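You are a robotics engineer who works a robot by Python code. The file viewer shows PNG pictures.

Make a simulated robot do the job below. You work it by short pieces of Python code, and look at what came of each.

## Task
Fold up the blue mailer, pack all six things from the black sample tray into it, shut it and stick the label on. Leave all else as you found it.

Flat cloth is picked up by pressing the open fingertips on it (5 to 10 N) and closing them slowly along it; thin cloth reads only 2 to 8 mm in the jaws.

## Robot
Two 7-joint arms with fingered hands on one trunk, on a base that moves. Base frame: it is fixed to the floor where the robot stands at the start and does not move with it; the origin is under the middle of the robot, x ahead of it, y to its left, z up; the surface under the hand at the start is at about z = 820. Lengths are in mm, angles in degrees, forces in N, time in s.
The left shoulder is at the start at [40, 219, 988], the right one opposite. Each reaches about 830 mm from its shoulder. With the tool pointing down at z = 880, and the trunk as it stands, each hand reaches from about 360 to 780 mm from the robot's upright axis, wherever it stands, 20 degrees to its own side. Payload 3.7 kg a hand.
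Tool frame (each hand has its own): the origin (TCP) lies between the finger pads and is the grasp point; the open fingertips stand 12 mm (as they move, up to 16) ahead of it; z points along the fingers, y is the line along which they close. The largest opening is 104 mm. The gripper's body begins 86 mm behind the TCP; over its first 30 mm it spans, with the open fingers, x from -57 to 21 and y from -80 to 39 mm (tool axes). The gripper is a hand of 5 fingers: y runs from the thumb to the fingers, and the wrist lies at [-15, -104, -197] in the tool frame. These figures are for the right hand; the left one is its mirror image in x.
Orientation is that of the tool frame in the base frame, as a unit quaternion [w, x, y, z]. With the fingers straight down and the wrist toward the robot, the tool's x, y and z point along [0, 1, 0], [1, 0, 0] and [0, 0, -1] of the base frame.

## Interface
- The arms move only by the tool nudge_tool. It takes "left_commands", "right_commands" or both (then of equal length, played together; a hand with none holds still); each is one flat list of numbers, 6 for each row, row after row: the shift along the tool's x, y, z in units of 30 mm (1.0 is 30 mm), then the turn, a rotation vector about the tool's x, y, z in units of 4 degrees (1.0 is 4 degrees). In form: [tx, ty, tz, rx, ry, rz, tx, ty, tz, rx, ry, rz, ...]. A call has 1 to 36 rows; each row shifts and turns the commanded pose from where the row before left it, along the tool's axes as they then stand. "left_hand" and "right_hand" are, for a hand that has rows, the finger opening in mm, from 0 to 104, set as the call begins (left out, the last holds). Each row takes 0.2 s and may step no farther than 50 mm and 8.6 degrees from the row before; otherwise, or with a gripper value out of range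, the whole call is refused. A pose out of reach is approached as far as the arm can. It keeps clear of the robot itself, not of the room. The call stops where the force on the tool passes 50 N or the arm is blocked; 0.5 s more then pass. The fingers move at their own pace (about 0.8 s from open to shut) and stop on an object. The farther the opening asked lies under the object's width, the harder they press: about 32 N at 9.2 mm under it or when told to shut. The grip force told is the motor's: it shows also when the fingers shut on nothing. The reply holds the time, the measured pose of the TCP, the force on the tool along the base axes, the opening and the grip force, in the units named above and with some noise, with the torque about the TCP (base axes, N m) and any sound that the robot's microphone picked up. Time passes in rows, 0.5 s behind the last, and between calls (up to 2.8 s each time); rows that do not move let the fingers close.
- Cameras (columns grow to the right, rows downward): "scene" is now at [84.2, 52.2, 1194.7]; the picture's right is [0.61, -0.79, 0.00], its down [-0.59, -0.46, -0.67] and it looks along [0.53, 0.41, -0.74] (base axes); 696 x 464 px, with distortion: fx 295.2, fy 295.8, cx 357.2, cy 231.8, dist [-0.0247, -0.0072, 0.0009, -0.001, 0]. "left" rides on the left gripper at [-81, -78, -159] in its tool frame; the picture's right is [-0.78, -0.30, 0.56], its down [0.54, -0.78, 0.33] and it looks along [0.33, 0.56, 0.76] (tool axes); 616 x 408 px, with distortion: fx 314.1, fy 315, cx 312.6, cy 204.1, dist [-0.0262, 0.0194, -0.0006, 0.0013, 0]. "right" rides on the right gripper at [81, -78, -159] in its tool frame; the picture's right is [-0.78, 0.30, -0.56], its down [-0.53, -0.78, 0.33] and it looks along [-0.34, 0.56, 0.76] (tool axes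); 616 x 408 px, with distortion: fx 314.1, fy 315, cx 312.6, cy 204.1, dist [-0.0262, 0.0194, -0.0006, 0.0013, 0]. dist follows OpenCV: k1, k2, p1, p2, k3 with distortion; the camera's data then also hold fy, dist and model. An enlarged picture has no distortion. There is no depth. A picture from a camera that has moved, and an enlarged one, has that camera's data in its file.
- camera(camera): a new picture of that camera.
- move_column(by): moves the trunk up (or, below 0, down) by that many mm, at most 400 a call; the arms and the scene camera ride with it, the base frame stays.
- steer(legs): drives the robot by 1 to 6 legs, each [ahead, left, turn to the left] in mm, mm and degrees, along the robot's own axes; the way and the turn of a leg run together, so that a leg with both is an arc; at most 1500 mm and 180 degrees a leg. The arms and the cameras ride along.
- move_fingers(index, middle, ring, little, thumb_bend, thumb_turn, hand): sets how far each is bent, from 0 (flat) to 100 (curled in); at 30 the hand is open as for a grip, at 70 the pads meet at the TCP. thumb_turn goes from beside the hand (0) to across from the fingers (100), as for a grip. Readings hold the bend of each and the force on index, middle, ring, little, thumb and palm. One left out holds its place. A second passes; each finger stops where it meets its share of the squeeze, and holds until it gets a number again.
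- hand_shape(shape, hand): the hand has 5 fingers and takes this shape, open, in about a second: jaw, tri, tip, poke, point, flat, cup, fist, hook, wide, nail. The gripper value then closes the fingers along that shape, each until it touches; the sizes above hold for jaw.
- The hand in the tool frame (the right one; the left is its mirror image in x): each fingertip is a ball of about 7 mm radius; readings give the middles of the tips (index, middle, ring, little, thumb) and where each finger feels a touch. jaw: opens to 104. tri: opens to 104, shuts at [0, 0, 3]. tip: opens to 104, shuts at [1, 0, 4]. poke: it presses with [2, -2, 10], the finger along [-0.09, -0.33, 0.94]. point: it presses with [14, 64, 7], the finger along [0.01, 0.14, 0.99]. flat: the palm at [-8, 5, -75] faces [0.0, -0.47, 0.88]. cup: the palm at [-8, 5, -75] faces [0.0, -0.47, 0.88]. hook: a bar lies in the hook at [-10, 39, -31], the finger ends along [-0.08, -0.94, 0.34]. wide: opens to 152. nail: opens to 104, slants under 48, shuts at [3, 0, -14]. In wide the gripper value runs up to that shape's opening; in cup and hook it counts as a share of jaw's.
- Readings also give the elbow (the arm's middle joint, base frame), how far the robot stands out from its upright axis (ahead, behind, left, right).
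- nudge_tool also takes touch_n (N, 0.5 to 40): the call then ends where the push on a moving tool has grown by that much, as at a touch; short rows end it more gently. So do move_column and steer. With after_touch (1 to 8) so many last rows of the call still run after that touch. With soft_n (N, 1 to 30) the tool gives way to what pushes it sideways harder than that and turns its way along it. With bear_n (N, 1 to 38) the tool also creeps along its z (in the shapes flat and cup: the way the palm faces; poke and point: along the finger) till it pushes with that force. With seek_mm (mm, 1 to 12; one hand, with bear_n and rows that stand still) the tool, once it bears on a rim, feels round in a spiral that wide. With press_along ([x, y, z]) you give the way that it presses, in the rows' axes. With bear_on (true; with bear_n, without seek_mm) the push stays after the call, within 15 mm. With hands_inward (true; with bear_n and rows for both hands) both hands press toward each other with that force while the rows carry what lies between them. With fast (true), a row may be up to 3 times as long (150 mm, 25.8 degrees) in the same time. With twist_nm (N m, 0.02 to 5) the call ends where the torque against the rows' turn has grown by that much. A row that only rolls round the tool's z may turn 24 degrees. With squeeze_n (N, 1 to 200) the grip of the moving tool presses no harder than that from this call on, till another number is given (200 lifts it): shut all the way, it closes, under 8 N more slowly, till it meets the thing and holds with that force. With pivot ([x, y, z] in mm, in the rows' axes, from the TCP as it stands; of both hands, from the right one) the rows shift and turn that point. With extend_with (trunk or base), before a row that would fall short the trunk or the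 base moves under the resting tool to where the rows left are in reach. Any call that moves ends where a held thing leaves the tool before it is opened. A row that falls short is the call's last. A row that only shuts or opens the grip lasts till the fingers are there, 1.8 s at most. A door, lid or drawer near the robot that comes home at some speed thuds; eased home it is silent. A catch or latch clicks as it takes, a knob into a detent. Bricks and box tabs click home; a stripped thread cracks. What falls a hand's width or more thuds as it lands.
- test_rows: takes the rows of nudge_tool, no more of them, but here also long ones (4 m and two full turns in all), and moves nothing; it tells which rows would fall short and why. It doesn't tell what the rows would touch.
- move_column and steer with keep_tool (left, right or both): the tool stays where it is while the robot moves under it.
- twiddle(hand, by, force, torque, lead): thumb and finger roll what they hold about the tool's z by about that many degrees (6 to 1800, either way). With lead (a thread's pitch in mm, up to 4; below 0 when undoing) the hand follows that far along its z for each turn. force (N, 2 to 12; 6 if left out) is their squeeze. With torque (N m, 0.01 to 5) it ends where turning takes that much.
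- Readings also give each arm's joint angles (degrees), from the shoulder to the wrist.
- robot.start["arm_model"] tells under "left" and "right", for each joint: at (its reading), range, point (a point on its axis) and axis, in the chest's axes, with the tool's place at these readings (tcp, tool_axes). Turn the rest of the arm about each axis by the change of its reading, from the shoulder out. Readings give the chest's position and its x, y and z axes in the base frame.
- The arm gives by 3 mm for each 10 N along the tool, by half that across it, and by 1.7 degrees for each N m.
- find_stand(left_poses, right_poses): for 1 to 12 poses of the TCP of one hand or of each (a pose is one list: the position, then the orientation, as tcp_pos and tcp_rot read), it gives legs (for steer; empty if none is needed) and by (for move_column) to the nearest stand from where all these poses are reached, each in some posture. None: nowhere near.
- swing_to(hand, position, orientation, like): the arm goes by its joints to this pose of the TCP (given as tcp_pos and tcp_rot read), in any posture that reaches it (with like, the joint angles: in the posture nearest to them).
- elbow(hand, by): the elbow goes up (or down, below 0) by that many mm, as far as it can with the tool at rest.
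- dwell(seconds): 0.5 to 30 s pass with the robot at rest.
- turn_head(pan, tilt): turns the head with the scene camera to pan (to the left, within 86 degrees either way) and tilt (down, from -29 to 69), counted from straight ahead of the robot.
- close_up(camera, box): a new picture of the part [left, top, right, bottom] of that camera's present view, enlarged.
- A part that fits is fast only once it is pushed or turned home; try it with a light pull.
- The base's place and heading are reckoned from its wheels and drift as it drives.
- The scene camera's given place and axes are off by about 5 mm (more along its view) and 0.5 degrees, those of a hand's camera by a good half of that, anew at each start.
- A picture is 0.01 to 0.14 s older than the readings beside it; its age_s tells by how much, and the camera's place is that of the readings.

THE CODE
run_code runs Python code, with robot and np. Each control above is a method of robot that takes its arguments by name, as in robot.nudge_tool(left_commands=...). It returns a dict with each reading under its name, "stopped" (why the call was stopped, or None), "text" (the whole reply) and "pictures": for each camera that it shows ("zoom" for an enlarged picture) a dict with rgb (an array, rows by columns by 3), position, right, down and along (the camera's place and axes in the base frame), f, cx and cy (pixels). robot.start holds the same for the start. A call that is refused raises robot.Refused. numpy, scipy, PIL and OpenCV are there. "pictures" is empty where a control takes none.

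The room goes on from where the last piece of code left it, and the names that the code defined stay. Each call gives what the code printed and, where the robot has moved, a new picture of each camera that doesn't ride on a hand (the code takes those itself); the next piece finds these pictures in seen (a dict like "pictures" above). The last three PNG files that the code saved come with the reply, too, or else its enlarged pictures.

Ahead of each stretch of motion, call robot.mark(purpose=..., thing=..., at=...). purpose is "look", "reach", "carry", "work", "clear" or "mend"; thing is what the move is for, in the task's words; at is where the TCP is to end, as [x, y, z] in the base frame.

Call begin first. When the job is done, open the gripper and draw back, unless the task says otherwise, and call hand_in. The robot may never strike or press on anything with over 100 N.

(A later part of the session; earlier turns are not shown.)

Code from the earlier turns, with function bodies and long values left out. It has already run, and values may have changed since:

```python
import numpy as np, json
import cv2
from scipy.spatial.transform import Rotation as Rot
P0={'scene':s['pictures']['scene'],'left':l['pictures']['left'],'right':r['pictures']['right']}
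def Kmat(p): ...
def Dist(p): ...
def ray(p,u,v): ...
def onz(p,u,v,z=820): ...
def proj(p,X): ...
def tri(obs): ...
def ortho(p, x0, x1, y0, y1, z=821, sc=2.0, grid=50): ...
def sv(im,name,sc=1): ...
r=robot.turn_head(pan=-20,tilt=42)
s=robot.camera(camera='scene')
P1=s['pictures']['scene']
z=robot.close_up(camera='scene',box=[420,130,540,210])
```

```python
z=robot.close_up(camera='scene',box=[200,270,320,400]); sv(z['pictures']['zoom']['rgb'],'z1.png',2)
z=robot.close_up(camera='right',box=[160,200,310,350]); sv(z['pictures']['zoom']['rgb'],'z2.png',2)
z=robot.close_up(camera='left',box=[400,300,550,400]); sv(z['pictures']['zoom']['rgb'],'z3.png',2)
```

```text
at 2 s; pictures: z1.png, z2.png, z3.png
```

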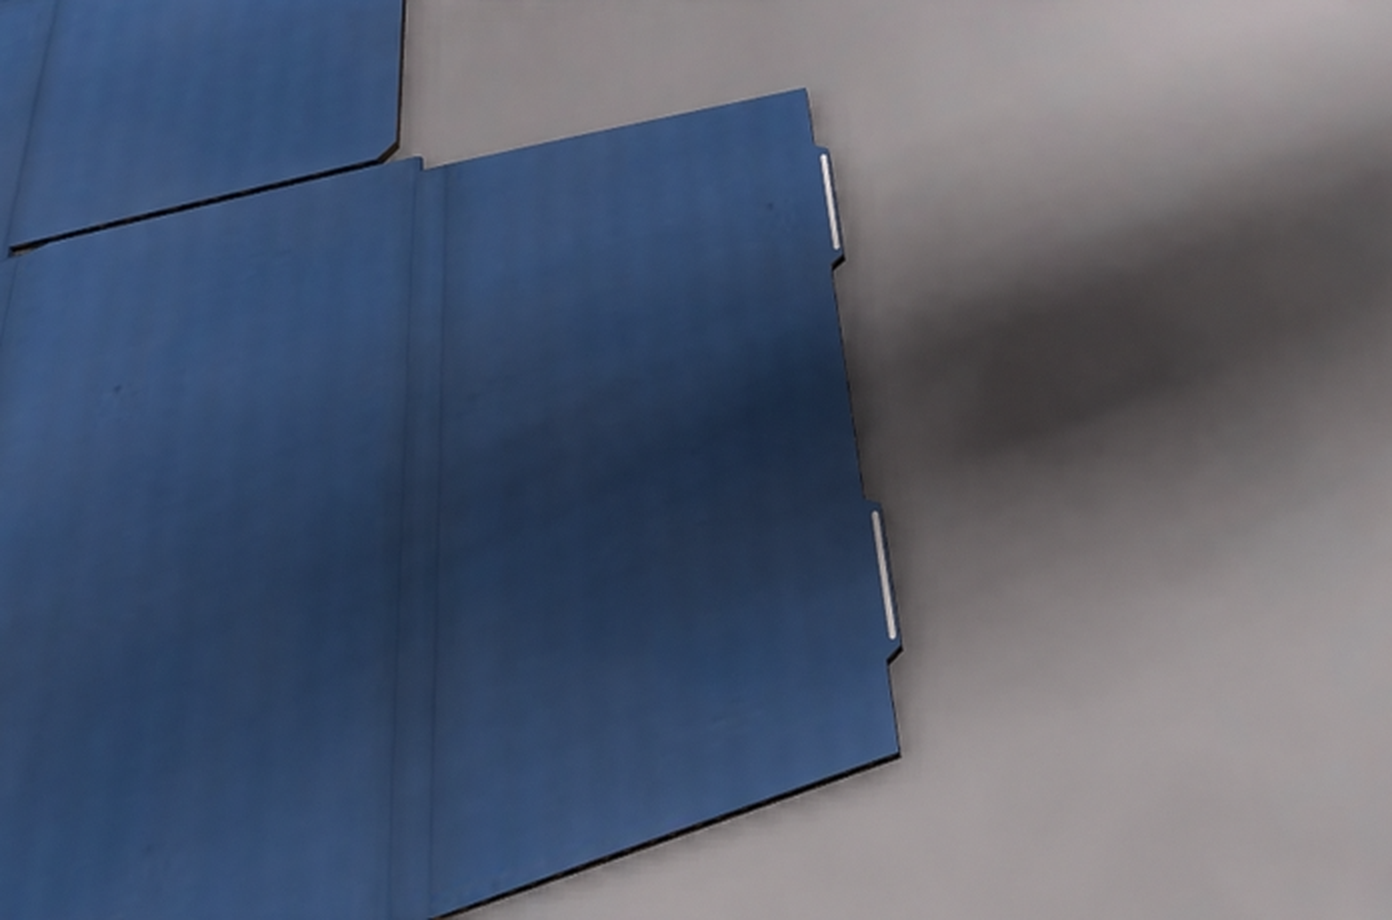

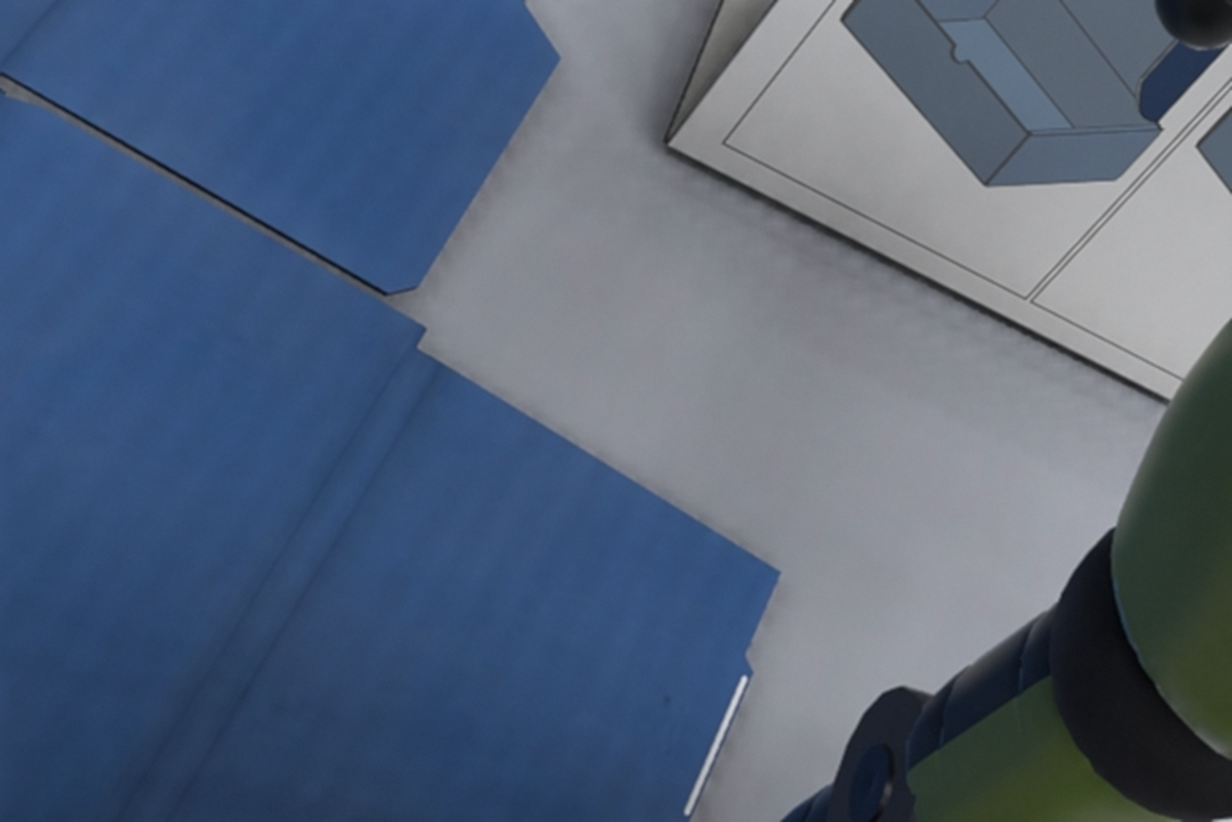

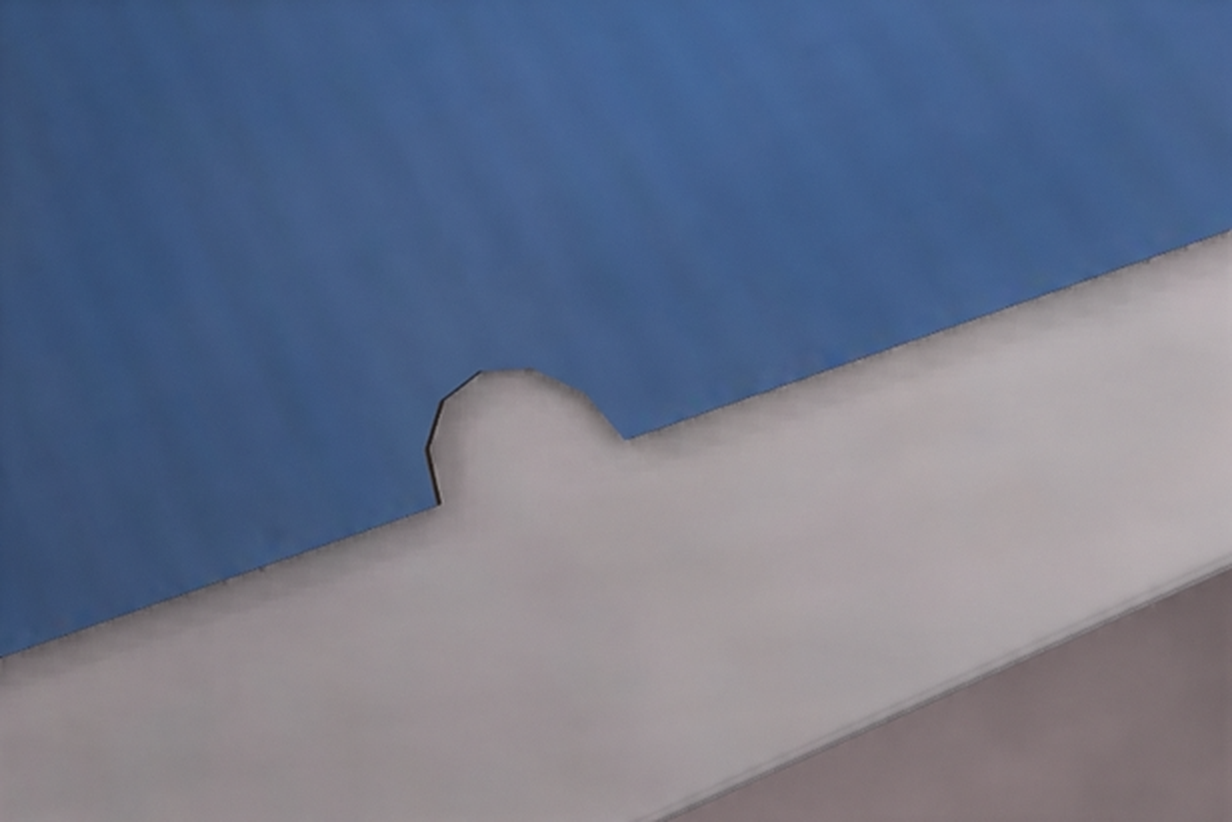

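```python
import time
def zoom(cam,box):
    z=robot.close_up(camera=cam,box=[int(b) for b in box]); return z['pictures']['zoom']
def ortho_m(ps,x0,x1,y0,y1,z=821,sc=2.0,grid=50):
    out=None
    for p in ps:
        im=ortho(p,x0,x1,y0,y1,z,sc,0)
        q=dict(p); q['rgb']=np.full_like(p['rgb'],255); m=ortho(q,x0,x1,y0,y1,z,sc,0)[:,:,0]>250
        if out is None: out=im
        else: out[m]=im[m]
    if grid:
        im=out
        for gx in np.arange(np.ceil(x0/grid)*grid,x1,grid):
            rr=int((x1-gx)*sc); cv2.putText(im,str(int(gx)),(2,rr+4),0,.4,(255,255,0),1)
            for gy in np.arange(np.ceil(y0/grid)*grid,y1,grid):
                cv2.drawMarker(im,(int((y1-gy)*sc),rr),(255,255,0),cv2.MARKER_CROSS,6,1)
        for gy in np.arange(np.ceil(y0/grid)*grid,y1,grid):
            cc=int((y1-gy)*sc); cv2.putText(im,str(int(gy)),(cc-12,12),0,.4,(255,255,0),1)
    return out
ZL=[robot.camera(camera='left')['pictures']['left']]+[zoom('left',[a,b,a+216,b+144]) for a in (200,400) for b in (0,132,264)]
ZR=[robot.camera(camera='right')['pictures']['right']]+[zoom('right',[a,b,a+216,b+144]) for a in (0,120) for b in (0,132,264)]
ZS=[robot.camera(camera='scene')['pictures']['scene']]+[zoom('scene',[a,b,a+210,b+140]) for a in (0,150) for b in (190,324)]
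a=ortho_m(ZL,180,800,-30,330,sc=2,grid=0);b=ortho_m(ZR,180,800,-30,330,sc=2,grid=0);c=ortho_m(ZS,180,800,-30,330,sc=2,grid=0)
def blu(im): 
    im=im.astype(float); return np.clip((im[:,:,2]-im[:,:,0])*3,0,255)*0.5+im[:,:,2]*0.5
sv(np.stack([blu(a),blu(b),blu(c)],2).astype('u1'),'o1.png')
zz=zoom('right',[240,310,330,400]); sv(zz['rgb'],'z1.png',1.5)
zz=zoom('right',[300,150,400,230]); sv(zz['rgb'],'z2.png',1.5)
```

```text
at 2 s; pictures: o1.png, z1.png, z2.png
```

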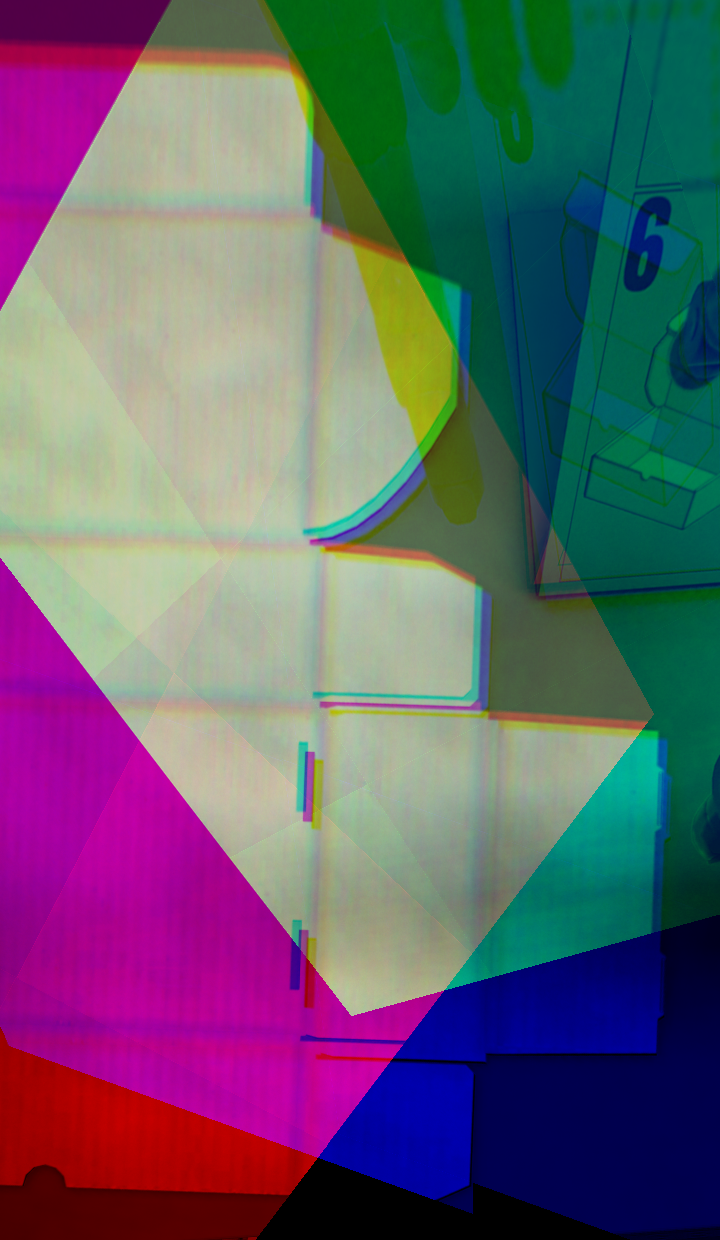

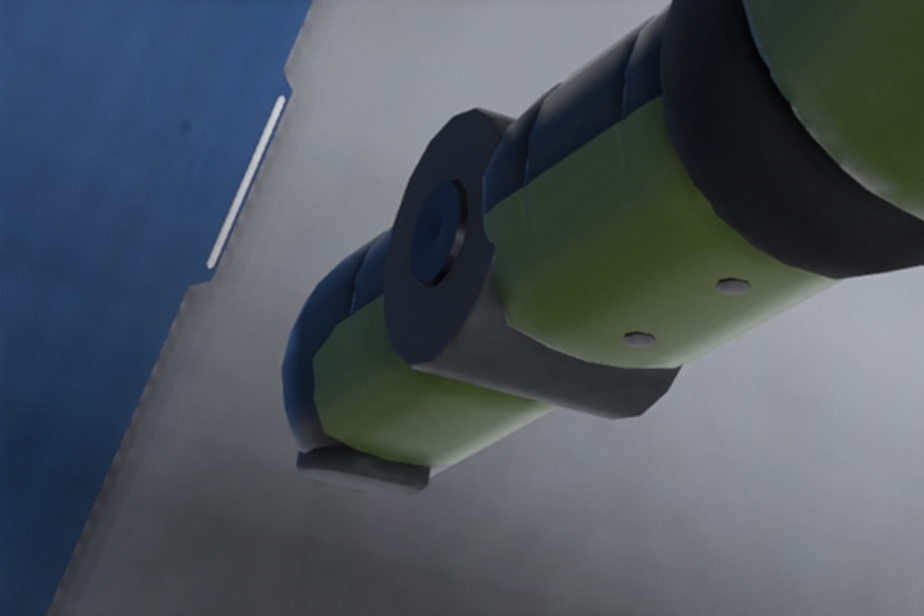

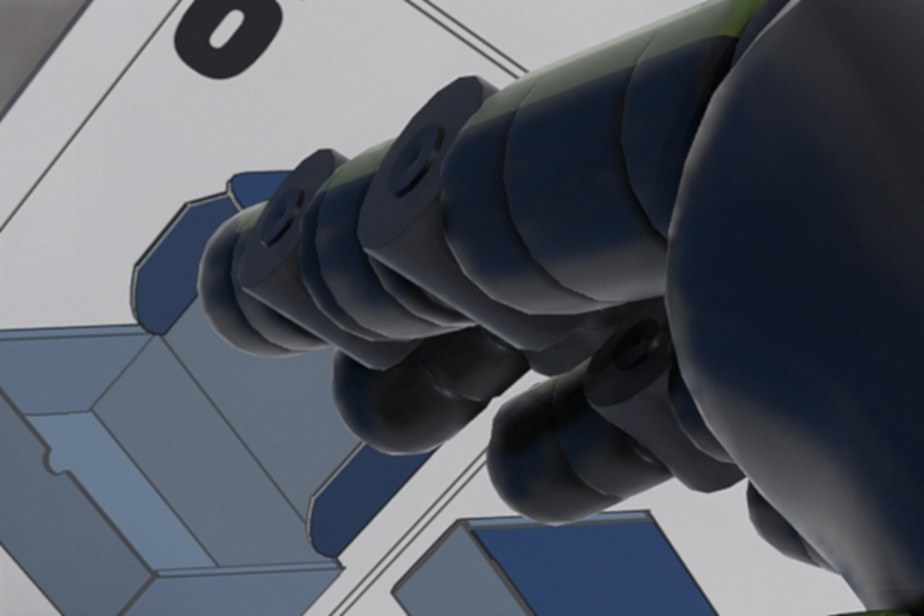

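```python
ps=P0['scene'];pl=P0['left']
print('table corners',onz(ps,108,185),onz(ps,323,73),onz(pl,145,167))
for p,uv in [(ps,(254,2)),(ps,(260,35)),(pl,(2,207)),(pl,(60,221))]:
    o,d=ray(p,*uv); print(o,d,np.degrees(np.arctan2(d[1],d[0])))
print('far edge',onz(ps,400,93),onz(ps,540,132),onz(pl,300,0))
print('dispenser',onz(ps,333,133),onz(ps,359,117))
S1=ZS[0]
def zoom_at(cam,p,X,w=110):
    u,v=proj(p,X)[0];H,W=p['rgb'].shape[:2];h=w*H/W
    l_=min(max(u-w/2,0),W-w);t_=min(max(v-h/2,0),H-h)
    return zoom(cam,[l_,t_,l_+w,t_+h])
z1=zoom_at('scene',S1,[545,140,821],100)
sv(ortho_m([z1],500,580,90,190,sc=10,grid=10),'o1.png')
z2=zoom_at('scene',S1,[275,60,821],100)
sv(ortho_m([z2],250,310,10,110,sc=10,grid=10),'o2.png')
print(S1['position'])
```

```text
table corners [138.65342176 737.39059708 820.        ] [842.66154151 787.93421606 820.        ] [855.38370542 805.99866244 820.        ]
[  84.2   52.2 1194.7] [ 0.58358895  0.7961155  -0.16007514] 53.75688484206734
[  84.2   52.2 1194.7] [ 0.57366182  0.78524584 -0.23302595] 53.84998104451123
[ 197.4  245.2 1162.5] [ 0.59702744  0.78887533 -0.14571876] 52.88125968736182
[ 197.4  245.2 1162.5] [ 0.58482201  0.7712314  -0.25136696] 52.82708815211194
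far edge [867.86613591 500.07989736 820.        ] [898.47725181 103.61738182 820.        ] [906.85512025 256.6376431  820.        ]
dispenser [569.33541175 504.85642807 820.        ] [673.18421186 504.63448573 820.        ]
[ 101.2  -27.2 1203.6]
at 2 s; pictures: o1.png, o2.png
```

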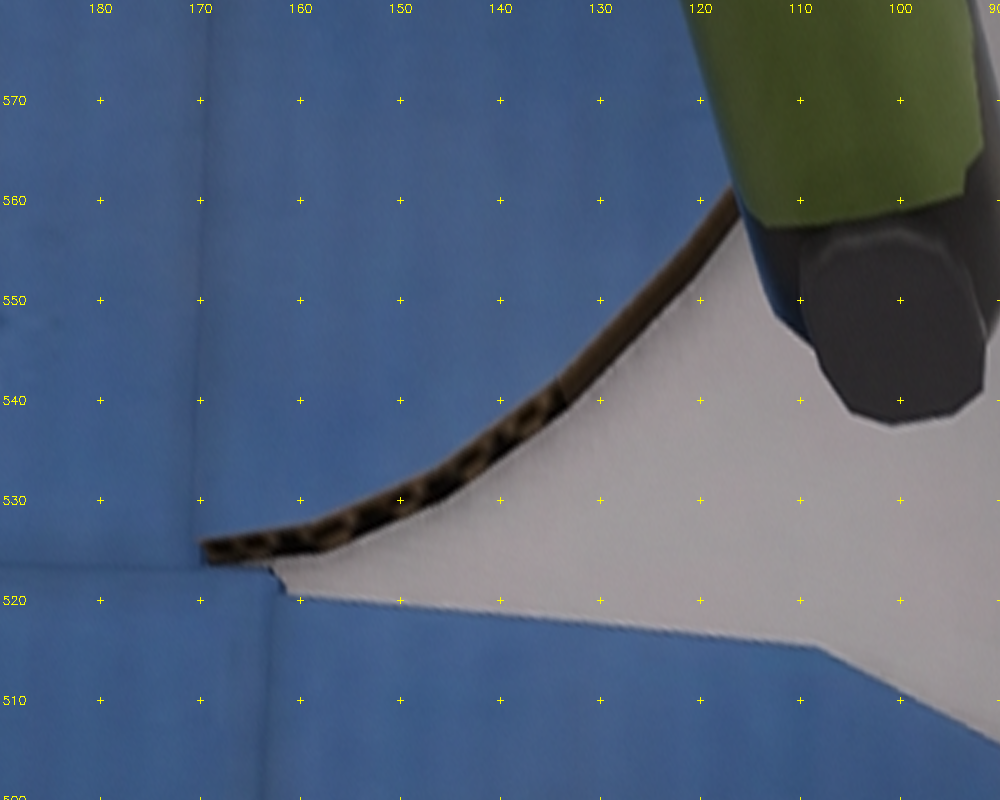

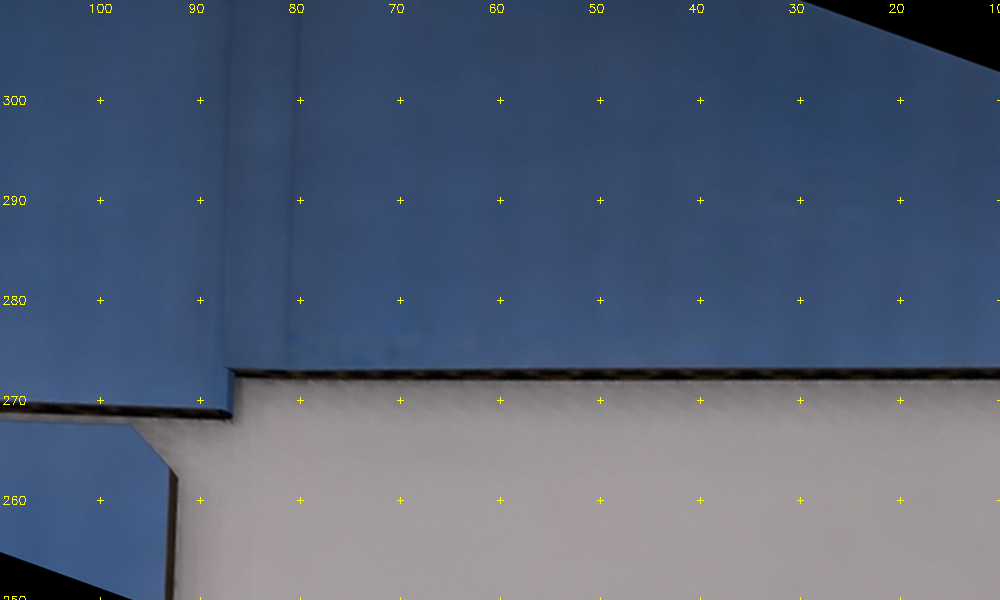

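```python
robot.mark(purpose='look',thing='the way to the blue mailer',at=[273.8,326.8,1005.0])
r=robot.turn_head(pan=70,tilt=38)
S2=robot.camera(camera='scene')['pictures']['scene']
sv(S2['rgb'],'s.png',2)
# arm model
AM=robot.start['arm_model']
def fk(side,q):
    m=AM[side];R=np.eye(3);t=np.zeros(3);pts=[]
    for i in range(7):
        a=np.array(m['axis'][i]);a/=np.linalg.norm(a);p=np.array(m['point'][i])
        pts.append(R@p+t)
        Ri=Rot.from_rotvec(a*np.radians(q[i]-m['at'][i])).as_matrix()
        t=R@(p-Ri@p)+t;R=R@Ri
    return R@np.array(m['tcp'])+t,R@np.array(m['tool_axes']).T,np.array(pts)
for sd in('left','right'):
    p,R,pts=fk(sd,r[sd+'_joint angles']);print(p+r['chest position'],r[sd+'_tcp_pos'],np.linalg.norm(pts[3]-pts[1]),np.linalg.norm(pts[5]-pts[3]), R.T@(pts[5]-p),R.T@(pts[6]-p))
```

```text
[ 273.93487789  324.32838986 1006.18369248] [273.7, 326.8, 1005.0] 317.872810153202 293.50877284477775 [  14.94209014 -104.44516617 -197.29654535] [  14.9465   -71.35839 -153.28638]
[422.11575054  51.495181   990.34178306] [421.8, 53.1, 990.8] 317.7944152570483 293.50826223464304 [ -14.97079253 -104.43013816 -197.32563645] [ -14.98288  -71.32142 -153.33194]
at 4 s; pictures: scene, s.png
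```

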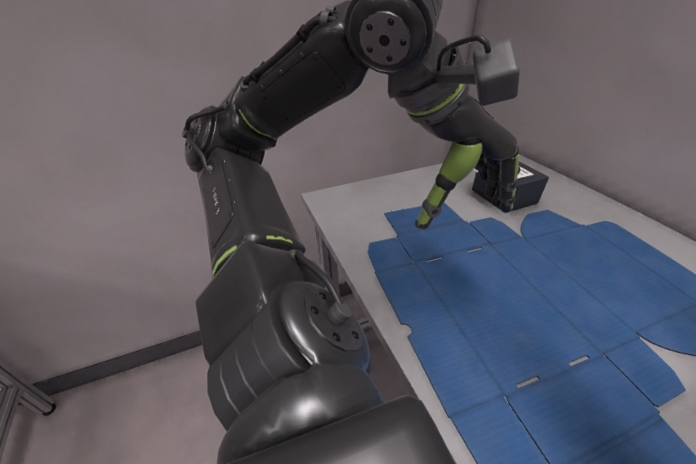

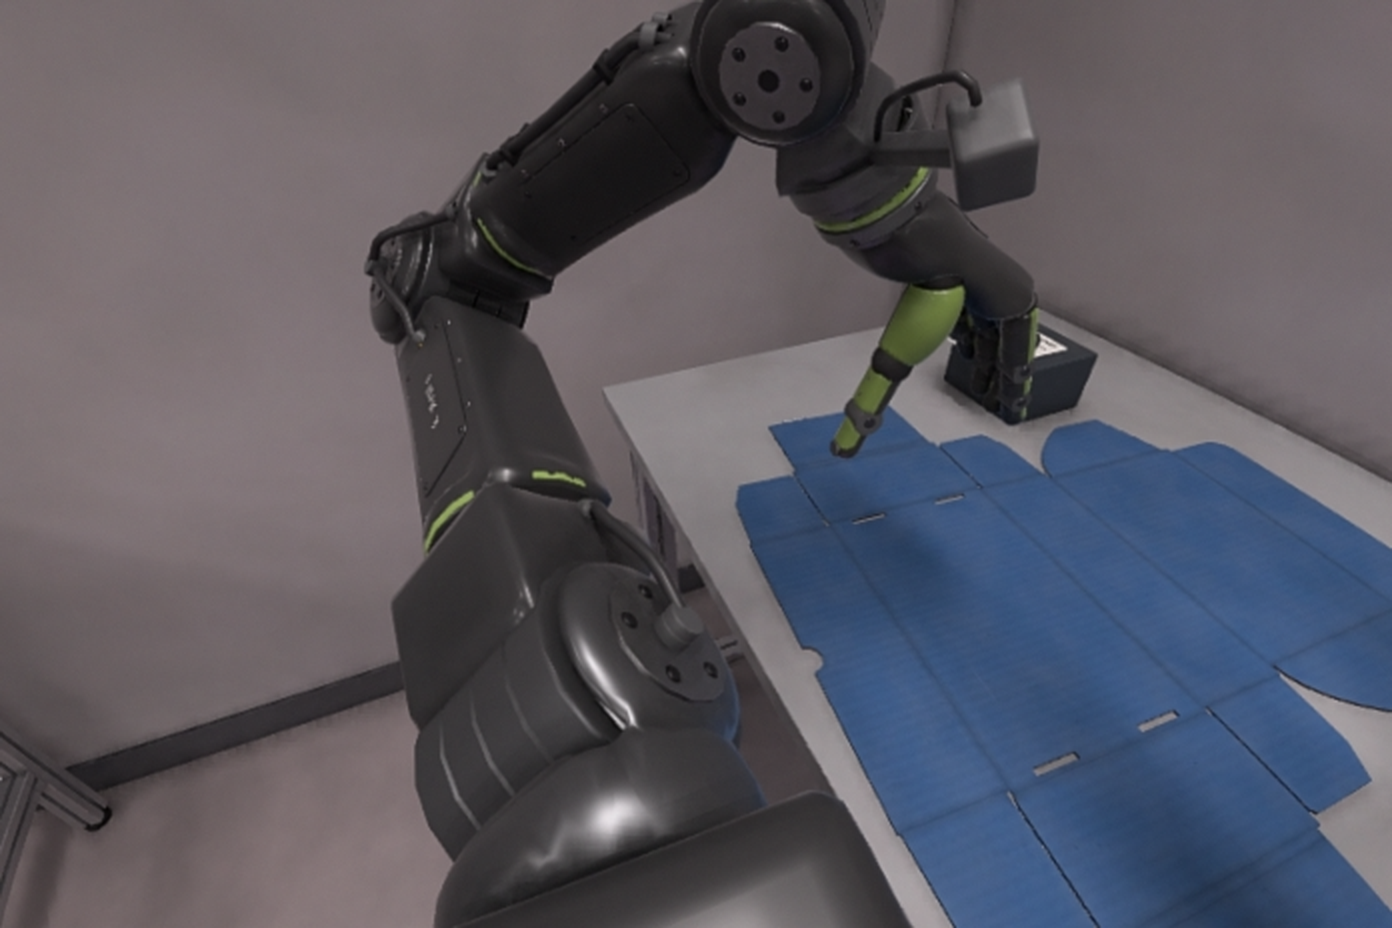

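```python
print('leg',onz(S2,50,408,0),'wall base',onz(S2,50,394,0),onz(S2,195,347,0))
for z in (100,150,200,250): print(z,onz(S2,17,385,z),onz(S2,0,463,z),onz(S2,15,400,z))
print('table legs', onz(P1,508,402,0),onz(P1,543,381,0))
zz=zoom('scene',[0,330,150,464]); sv(zz['rgb'],'z1.png',1.5)
ZS2=[S2]+[zoom('scene',[a,b,a+174,b+116]) for a in (350,500,522) for b in (170,260,348)]
sv(ortho_m(ZS2,100,800,100,820,sc=1.5),'o1.png')
```

```text
leg [-923.6692688   901.20521323    0.        ] wall base [-944.56466406  964.94133748    0.        ] [-386.79911111  999.58768447    0.        ]
100 [-1007.61120473   970.55745967   100.        ] [-958.25655405  676.37710109  100.        ] [-989.49815072  905.21582044  100.        ]
150 [-959.92255197  930.6945728   150.        ] [-912.79208563  649.77155349  150.        ] [-942.62576898  868.29757706  150.        ]
200 [-912.23389921  890.83168593  200.        ] [-867.32761722  623.1660059   200.        ] [-895.75338725  831.37933369  200.        ]
250 [-864.54524645  850.96879906  250.        ] [-821.86314881  596.56045831  250.        ] [-848.88100551  794.46109032  250.        ]
table legs [ 267.88024054 -694.23452322    0.        ] [ 279.70438764 -878.32642515    0.        ]
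at 4 s; pictures: z1.png, o1.png
```

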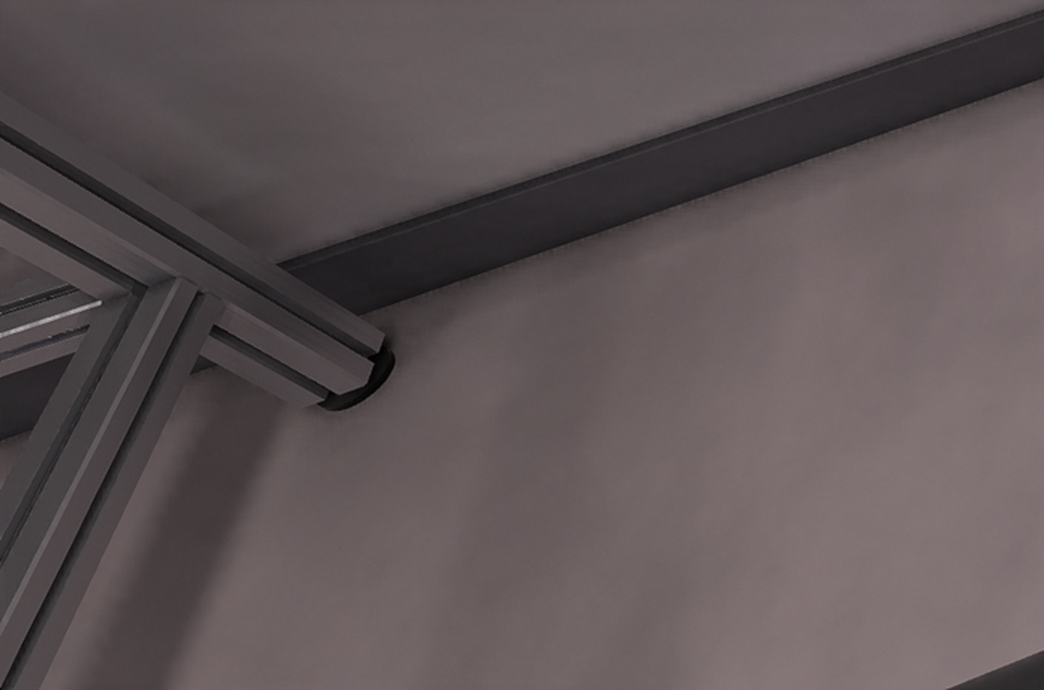

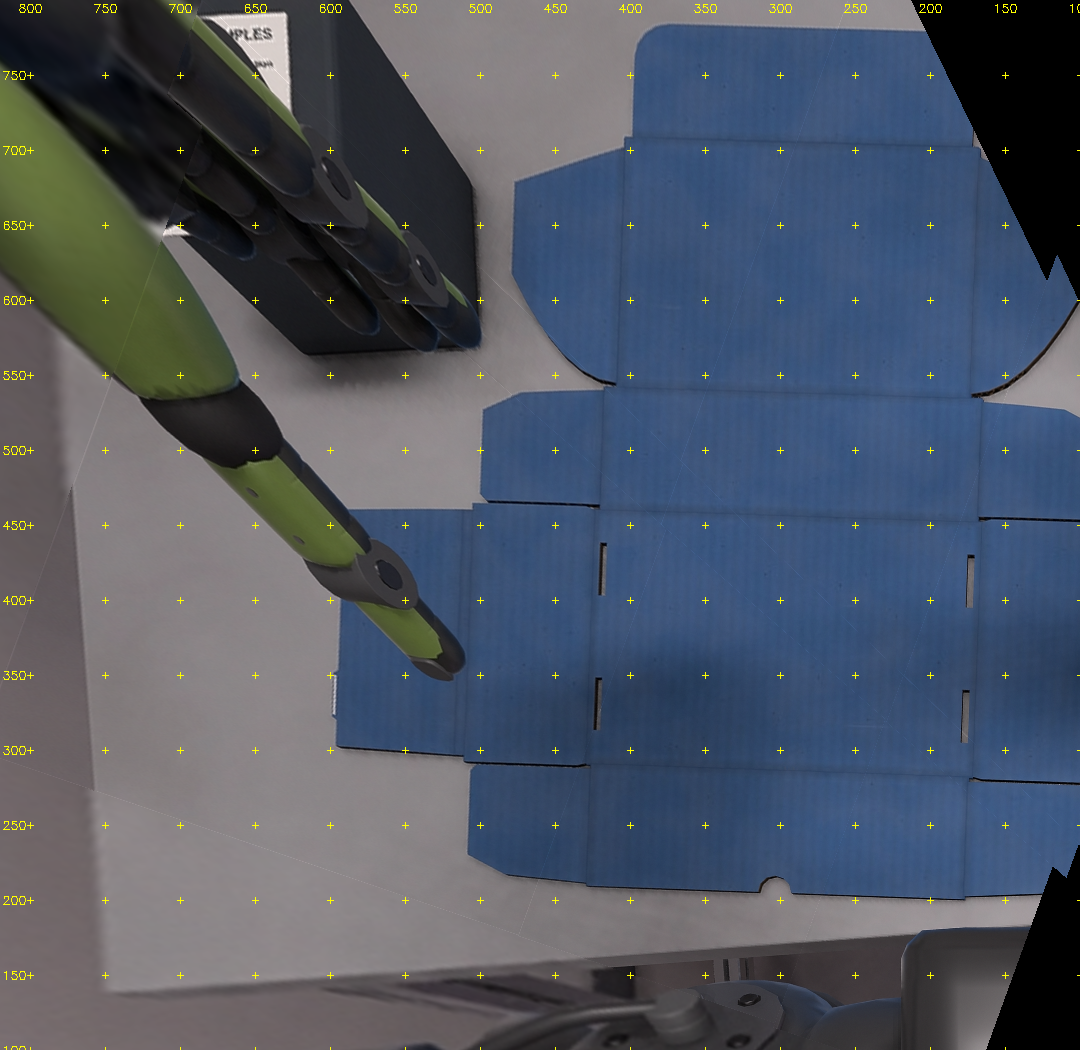

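```python
from scipy.optimize import least_squares
from scipy.spatial.transform import Slerp
R0=np.array([[0,1,0],[1,0,0],[0,0,-1.]]).T
def Rz(a): return Rot.from_euler('z',a,degrees=True).as_matrix()
def Ry(a): return Rot.from_euler('y',a,degrees=True).as_matrix()
def Rx(a): return Rot.from_euler('x',a,degrees=True).as_matrix()
def ori(yaw,al=0,roll=0): return Rz(yaw)@Rx(roll)@Ry(-al)@R0
def q2R(q): return Rot.from_quat([q[1],q[2],q[3],q[0]]).as_matrix()
def R2q(R):
    q=Rot.from_matrix(R).as_quat(); return [float(q[3]),float(q[0]),float(q[1]),float(q[2])]
def ik(side,p,R,q0,w=0.02):
    rg=np.array(AM[side]['range']);q0=np.clip(np.array(q0,float),rg[:,0]+2.1,rg[:,1]-2.1)
    def f(q):
        pp,RR,_=fk(side,q)
        return np.r_[pp-p,200*Rot.from_matrix(RR@R.T).as_rotvec(),w*(q-q0)]
    s_=least_squares(f,q0,bounds=(rg[:,0]+2,rg[:,1]-2),max_nfev=60)
    return s_.x,np.linalg.norm(s_.fun[:6])
QN={'left':[30,50,10,100,80,-50,0],'right':[30,50,-10,100,-80,50,0]}
def chk(side,name,pt,off,R,X0=455,dz=100):
    p=np.array([X0,0,820-987.3-dz])+np.array(pt)-R@np.array(off)
    q,e=ik(side,p,R,QN[side]);_,_,pts=fk(side,q)
    print(f'{side[0]} {name:14s} err {e:5.1f} q',np.round(q).astype(int),'elbow',np.round(pts[3]).astype(int),'wrist',np.round(pts[5]).astype(int))
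for dz in (40,140):
    print('dz',dz)
    chk('right','press',[150,-40,5],[0,0,0],ori(0),dz=dz)
    chk('right','hold',[-28,-40,5],[0,0,0],ori(0),dz=dz)
    chk('right','rock',[-28,-40,5],[0,0,0],ori(0,25),dz=dz)
    chk('left','under back',[145,100,25],[-6,106,-19],ori(-90,-18),dz=dz)
    chk('left','back up',[75,100,65],[-6,106,-19],ori(-90,-5),dz=dz)
    chk('left','hold',[0,55,5],[0,0,0],ori(-60),dz=dz)
    chk('right','under front',[-150,-70,-20],[6,106,-19],ori(70,30),dz=dz)
    chk('right','front up',[-70,-70,55],[6,106,-19],ori(70,15),dz=dz)
    chk('right','back ear',[100,-185,40],[6,106,-19],ori(90,-10),dz=dz)
    chk('right','under side',[-70,-190,-15],[6,106,-19],ori(60,30),dz=dz)
    chk('right','side up',[0,-130,140],[6,106,-19],ori(90,10),dz=dz)
    chk('right','pinch side',[0,-124,35],[0,0,0],ori(90,0),dz=dz)
```

```text
dz 40
r press          err   0.2 q [ 49 -17 -11  81 -14 -96  13] elbow [ 280 -125 -185] wrist [501 -55  -5]
r hold           err   0.1 q [  61   21  -61  123   34 -113   73] elbow [ 309 -316 -139] wrist [323 -55  -5]
r rock           err   0.0 q [  1 -21 -32 134 -38 -82   6] elbow [  64  -97 -291] wrist [249 -55 -68]
l under back     err   0.0 q [  79   15  -37   42   63 -106  -72] elbow [346 290 -41] wrist [621 245  52]
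l back up        err   0.0 q [  67   28  -30   71   81 -109  -57] elbow [307 360 -96] wrist [551 294  54]
l hold           err   0.0 q [ 51  27 -39 110  63 -89  -2] elbow [ 273  349 -171] wrist [416 153  -5]
r under front    err   0.0 q [  5  83 -46 132 -38  16  87] elbow [  59 -534  -53] wrist [ 232 -332 -178]
r front up       err   0.0 q [ 26  66 -24 130 -84  58 155] elbow [ 116 -508 -113] wrist [ 319 -312  -35]
r back ear       err   0.0 q [  73   33  -39   57 -100  108  109] elbow [ 304 -385  -64] wrist [ 576 -361   45]
r under side     err   0.0 q [  5  92 -43 116   1  28  58] elbow [  54 -538    1] wrist [ 267 -436 -173]
r side up        err   0.0 q [ 65  51 -38  88 -67  95 129] elbow [ 238 -459  -74] wrist [ 476 -368   72]
r pinch side     err   0.0 q [ 60  36 -41  98 -88  93 143] elbow [ 277 -396 -119] wrist [ 470 -228   25]
dz 140
r press          err   0.1 q [ 38 -20  -6  78 -20 -81   9] elbow [ 237 -109 -223] wrist [ 501  -55 -105]
r hold           err   0.0 q [  8 -21 -21 119 -28 -96   7] elbow [  98 -100 -288] wrist [ 323  -55 -105]
r rock           err   0.0 q [-13 -18 -27 126 -37 -58  12] elbow [  -8 -116 -296] wrist [ 249  -55 -168]
l under back     err   0.0 q [ 69  16 -38  42  61 -97 -75] elbow [335 291 -93] wrist [621 245 -48]
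l back up        err   0.0 q [  56   29  -32   71   77 -100  -64] elbow [ 283  364 -143] wrist [551 294 -46]
l hold           err   0.0 q [ 38  27 -41 107  54 -79 -10] elbow [ 229  349 -218] wrist [ 416  153 -105]
r under front    err   0.0 q [ -2  68 -46 116 -40  21  74] elbow [  49 -510 -132] wrist [ 232 -332 -278]
r front up       err   0.0 q [  7  55 -18 124 -95  58 142] elbow [  82 -476 -185] wrist [ 319 -312 -135]
r back ear       err   0.0 q [  62   33  -37   56 -104   99  103] elbow [ 289 -382 -114] wrist [ 576 -361  -55]
r under side     err   0.0 q [-13  70 -25 102 -28  34  70] elbow [  32 -516 -117] wrist [ 267 -436 -273]
r side up        err   0.0 q [ 51  51 -37  90 -72  88 120] elbow [ 212 -461 -118] wrist [ 476 -368  -28]
r pinch side     err   0.0 q [ 46  33 -38  96 -98  88 134] elbow [ 245 -385 -179] wrist [ 470 -228  -75]
at 4 s; pictures: none, as the robot has not moved
```

```python
robot.mark(purpose='reach',thing='the blue mailer',at=[176,328,1110])
r=robot.steer(legs=[[-233,255,3.7]])
print(r['stopped'],r['robot x, y, heading'])
r=robot.move_column(by=120)
r=robot.turn_head(pan=0,tilt=52)
ST=r
print(r['text'])
```

```text
None [-247.0, 251.7, 3.5]
clock: 10.2
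left_tcp_pos: [6.9, 594.2, 1124.4]
left_tcp_rot: [0.0, 0.685, 0.729, -0.001]
left_wrist_force: [0.1, 0.0, 0.2]
left_moment: [0.01, -0.01, -0.01]
left_grip_width: 103.7
left_finger_force: 0.0
left_shape: jaw
left_bend: [30.0, 30.0, 30.0, 30.0, 30.0, 97.0]
left_finger forces: [0.0, 0.1, 0.0, 0.0, 0.0, 0.0]
left_fingertips: [[-5.5, 58.6, 3.5], [10.6, 59.2, 3.8], [28.2, 59.6, 0.2], [43.7, 57.4, -18.9], [0.3, -59.0, 1.6]]
left_joint angles: [44.4, 102.0, 8.8, 133.2, 109.8, -93.3, 44.0]
left_elbow: [-275.1, 779.3, 1169.6]
right_tcp_pos: [171.8, 332.2, 1108.4]
right_tcp_rot: [0.0, 0.685, 0.729, -0.002]
right_wrist_force: [-0.2, 0.0, 0.2]
right_moment: [0.02, -0.03, 0.02]
right_grip_width: 103.3
right_finger_force: 0.1
right_shape: jaw
right_bend: [30.0, 30.0, 30.0, 30.0, 30.0, 97.0]
right_finger forces: [0.1, 0.0, 0.0, 0.0, 0.1, 0.1]
right_fingertips: [[5.6, 57.2, 2.2], [-11.2, 58.7, 3.7], [-28.0, 59.2, -0.6], [-42.8, 57.9, -18.4], [0.3, -60.1, 2.5]]
right_joint angles: [115.5, 9.0, -78.6, 98.8, -99.9, 101.0, -92.3]
right_elbow: [93.0, 22.5, 1243.4]
trunk travel left (down, up): [-345.0, 126.0]
robot x, y, heading: [-247.1, 251.8, 3.5]
stands out: [499.0, 378.0, 605.0, 302.0]
chest position: [-246.3, 252.6, 1105.4]
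chest axes: [[0.998, 0.0635, -0.0006], [-0.0635, 0.998, -0.0019], [0.0005, 0.0019, 1.0]]
head pan, tilt: [-0.1, 52.0]
at 10 s; pictures: scene
```

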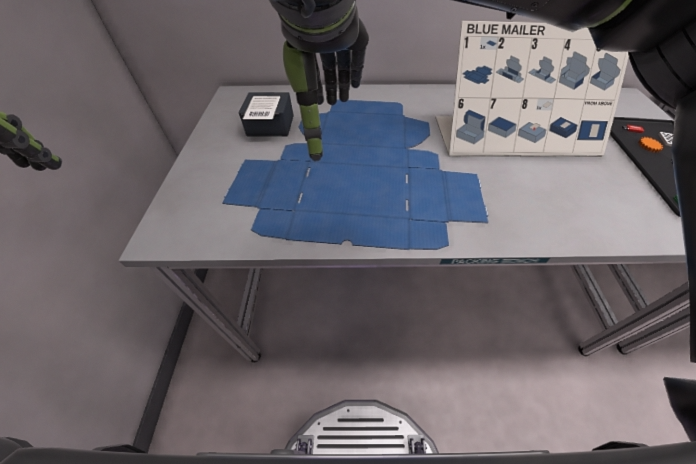

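```python
def cam(c): return robot.camera(camera=c)['pictures'][c]
S3=cam('scene')
ZS3=[S3]+[zoom('scene',[a,b,a+150,b+100]) for a in (210,350) for b in (90,175)]
sv(ortho_m(ZS3,130,800,-40,640,z=822.5,sc=2),'o1.png')
zz=zoom('scene',[215,80,315,147]); sv(zz['rgb'],'z1.png',1.5)
R3=cam('right'); L3=cam('left')
ZR3=[R3]+[zoom('right',[a,b,a+216,b+144]) for a in (0,200,400) for b in (0,132,264)]
sv(ortho_m(ZR3,130,800,-40,640,z=822.5,sc=2),'o2.png')
ZL3=[L3]+[zoom('left',[a,b,a+216,b+144]) for a in (200,400) for b in (0,132,264)]
```

```text
at 10 s; pictures: o1.png, z1.png, o2.png
```

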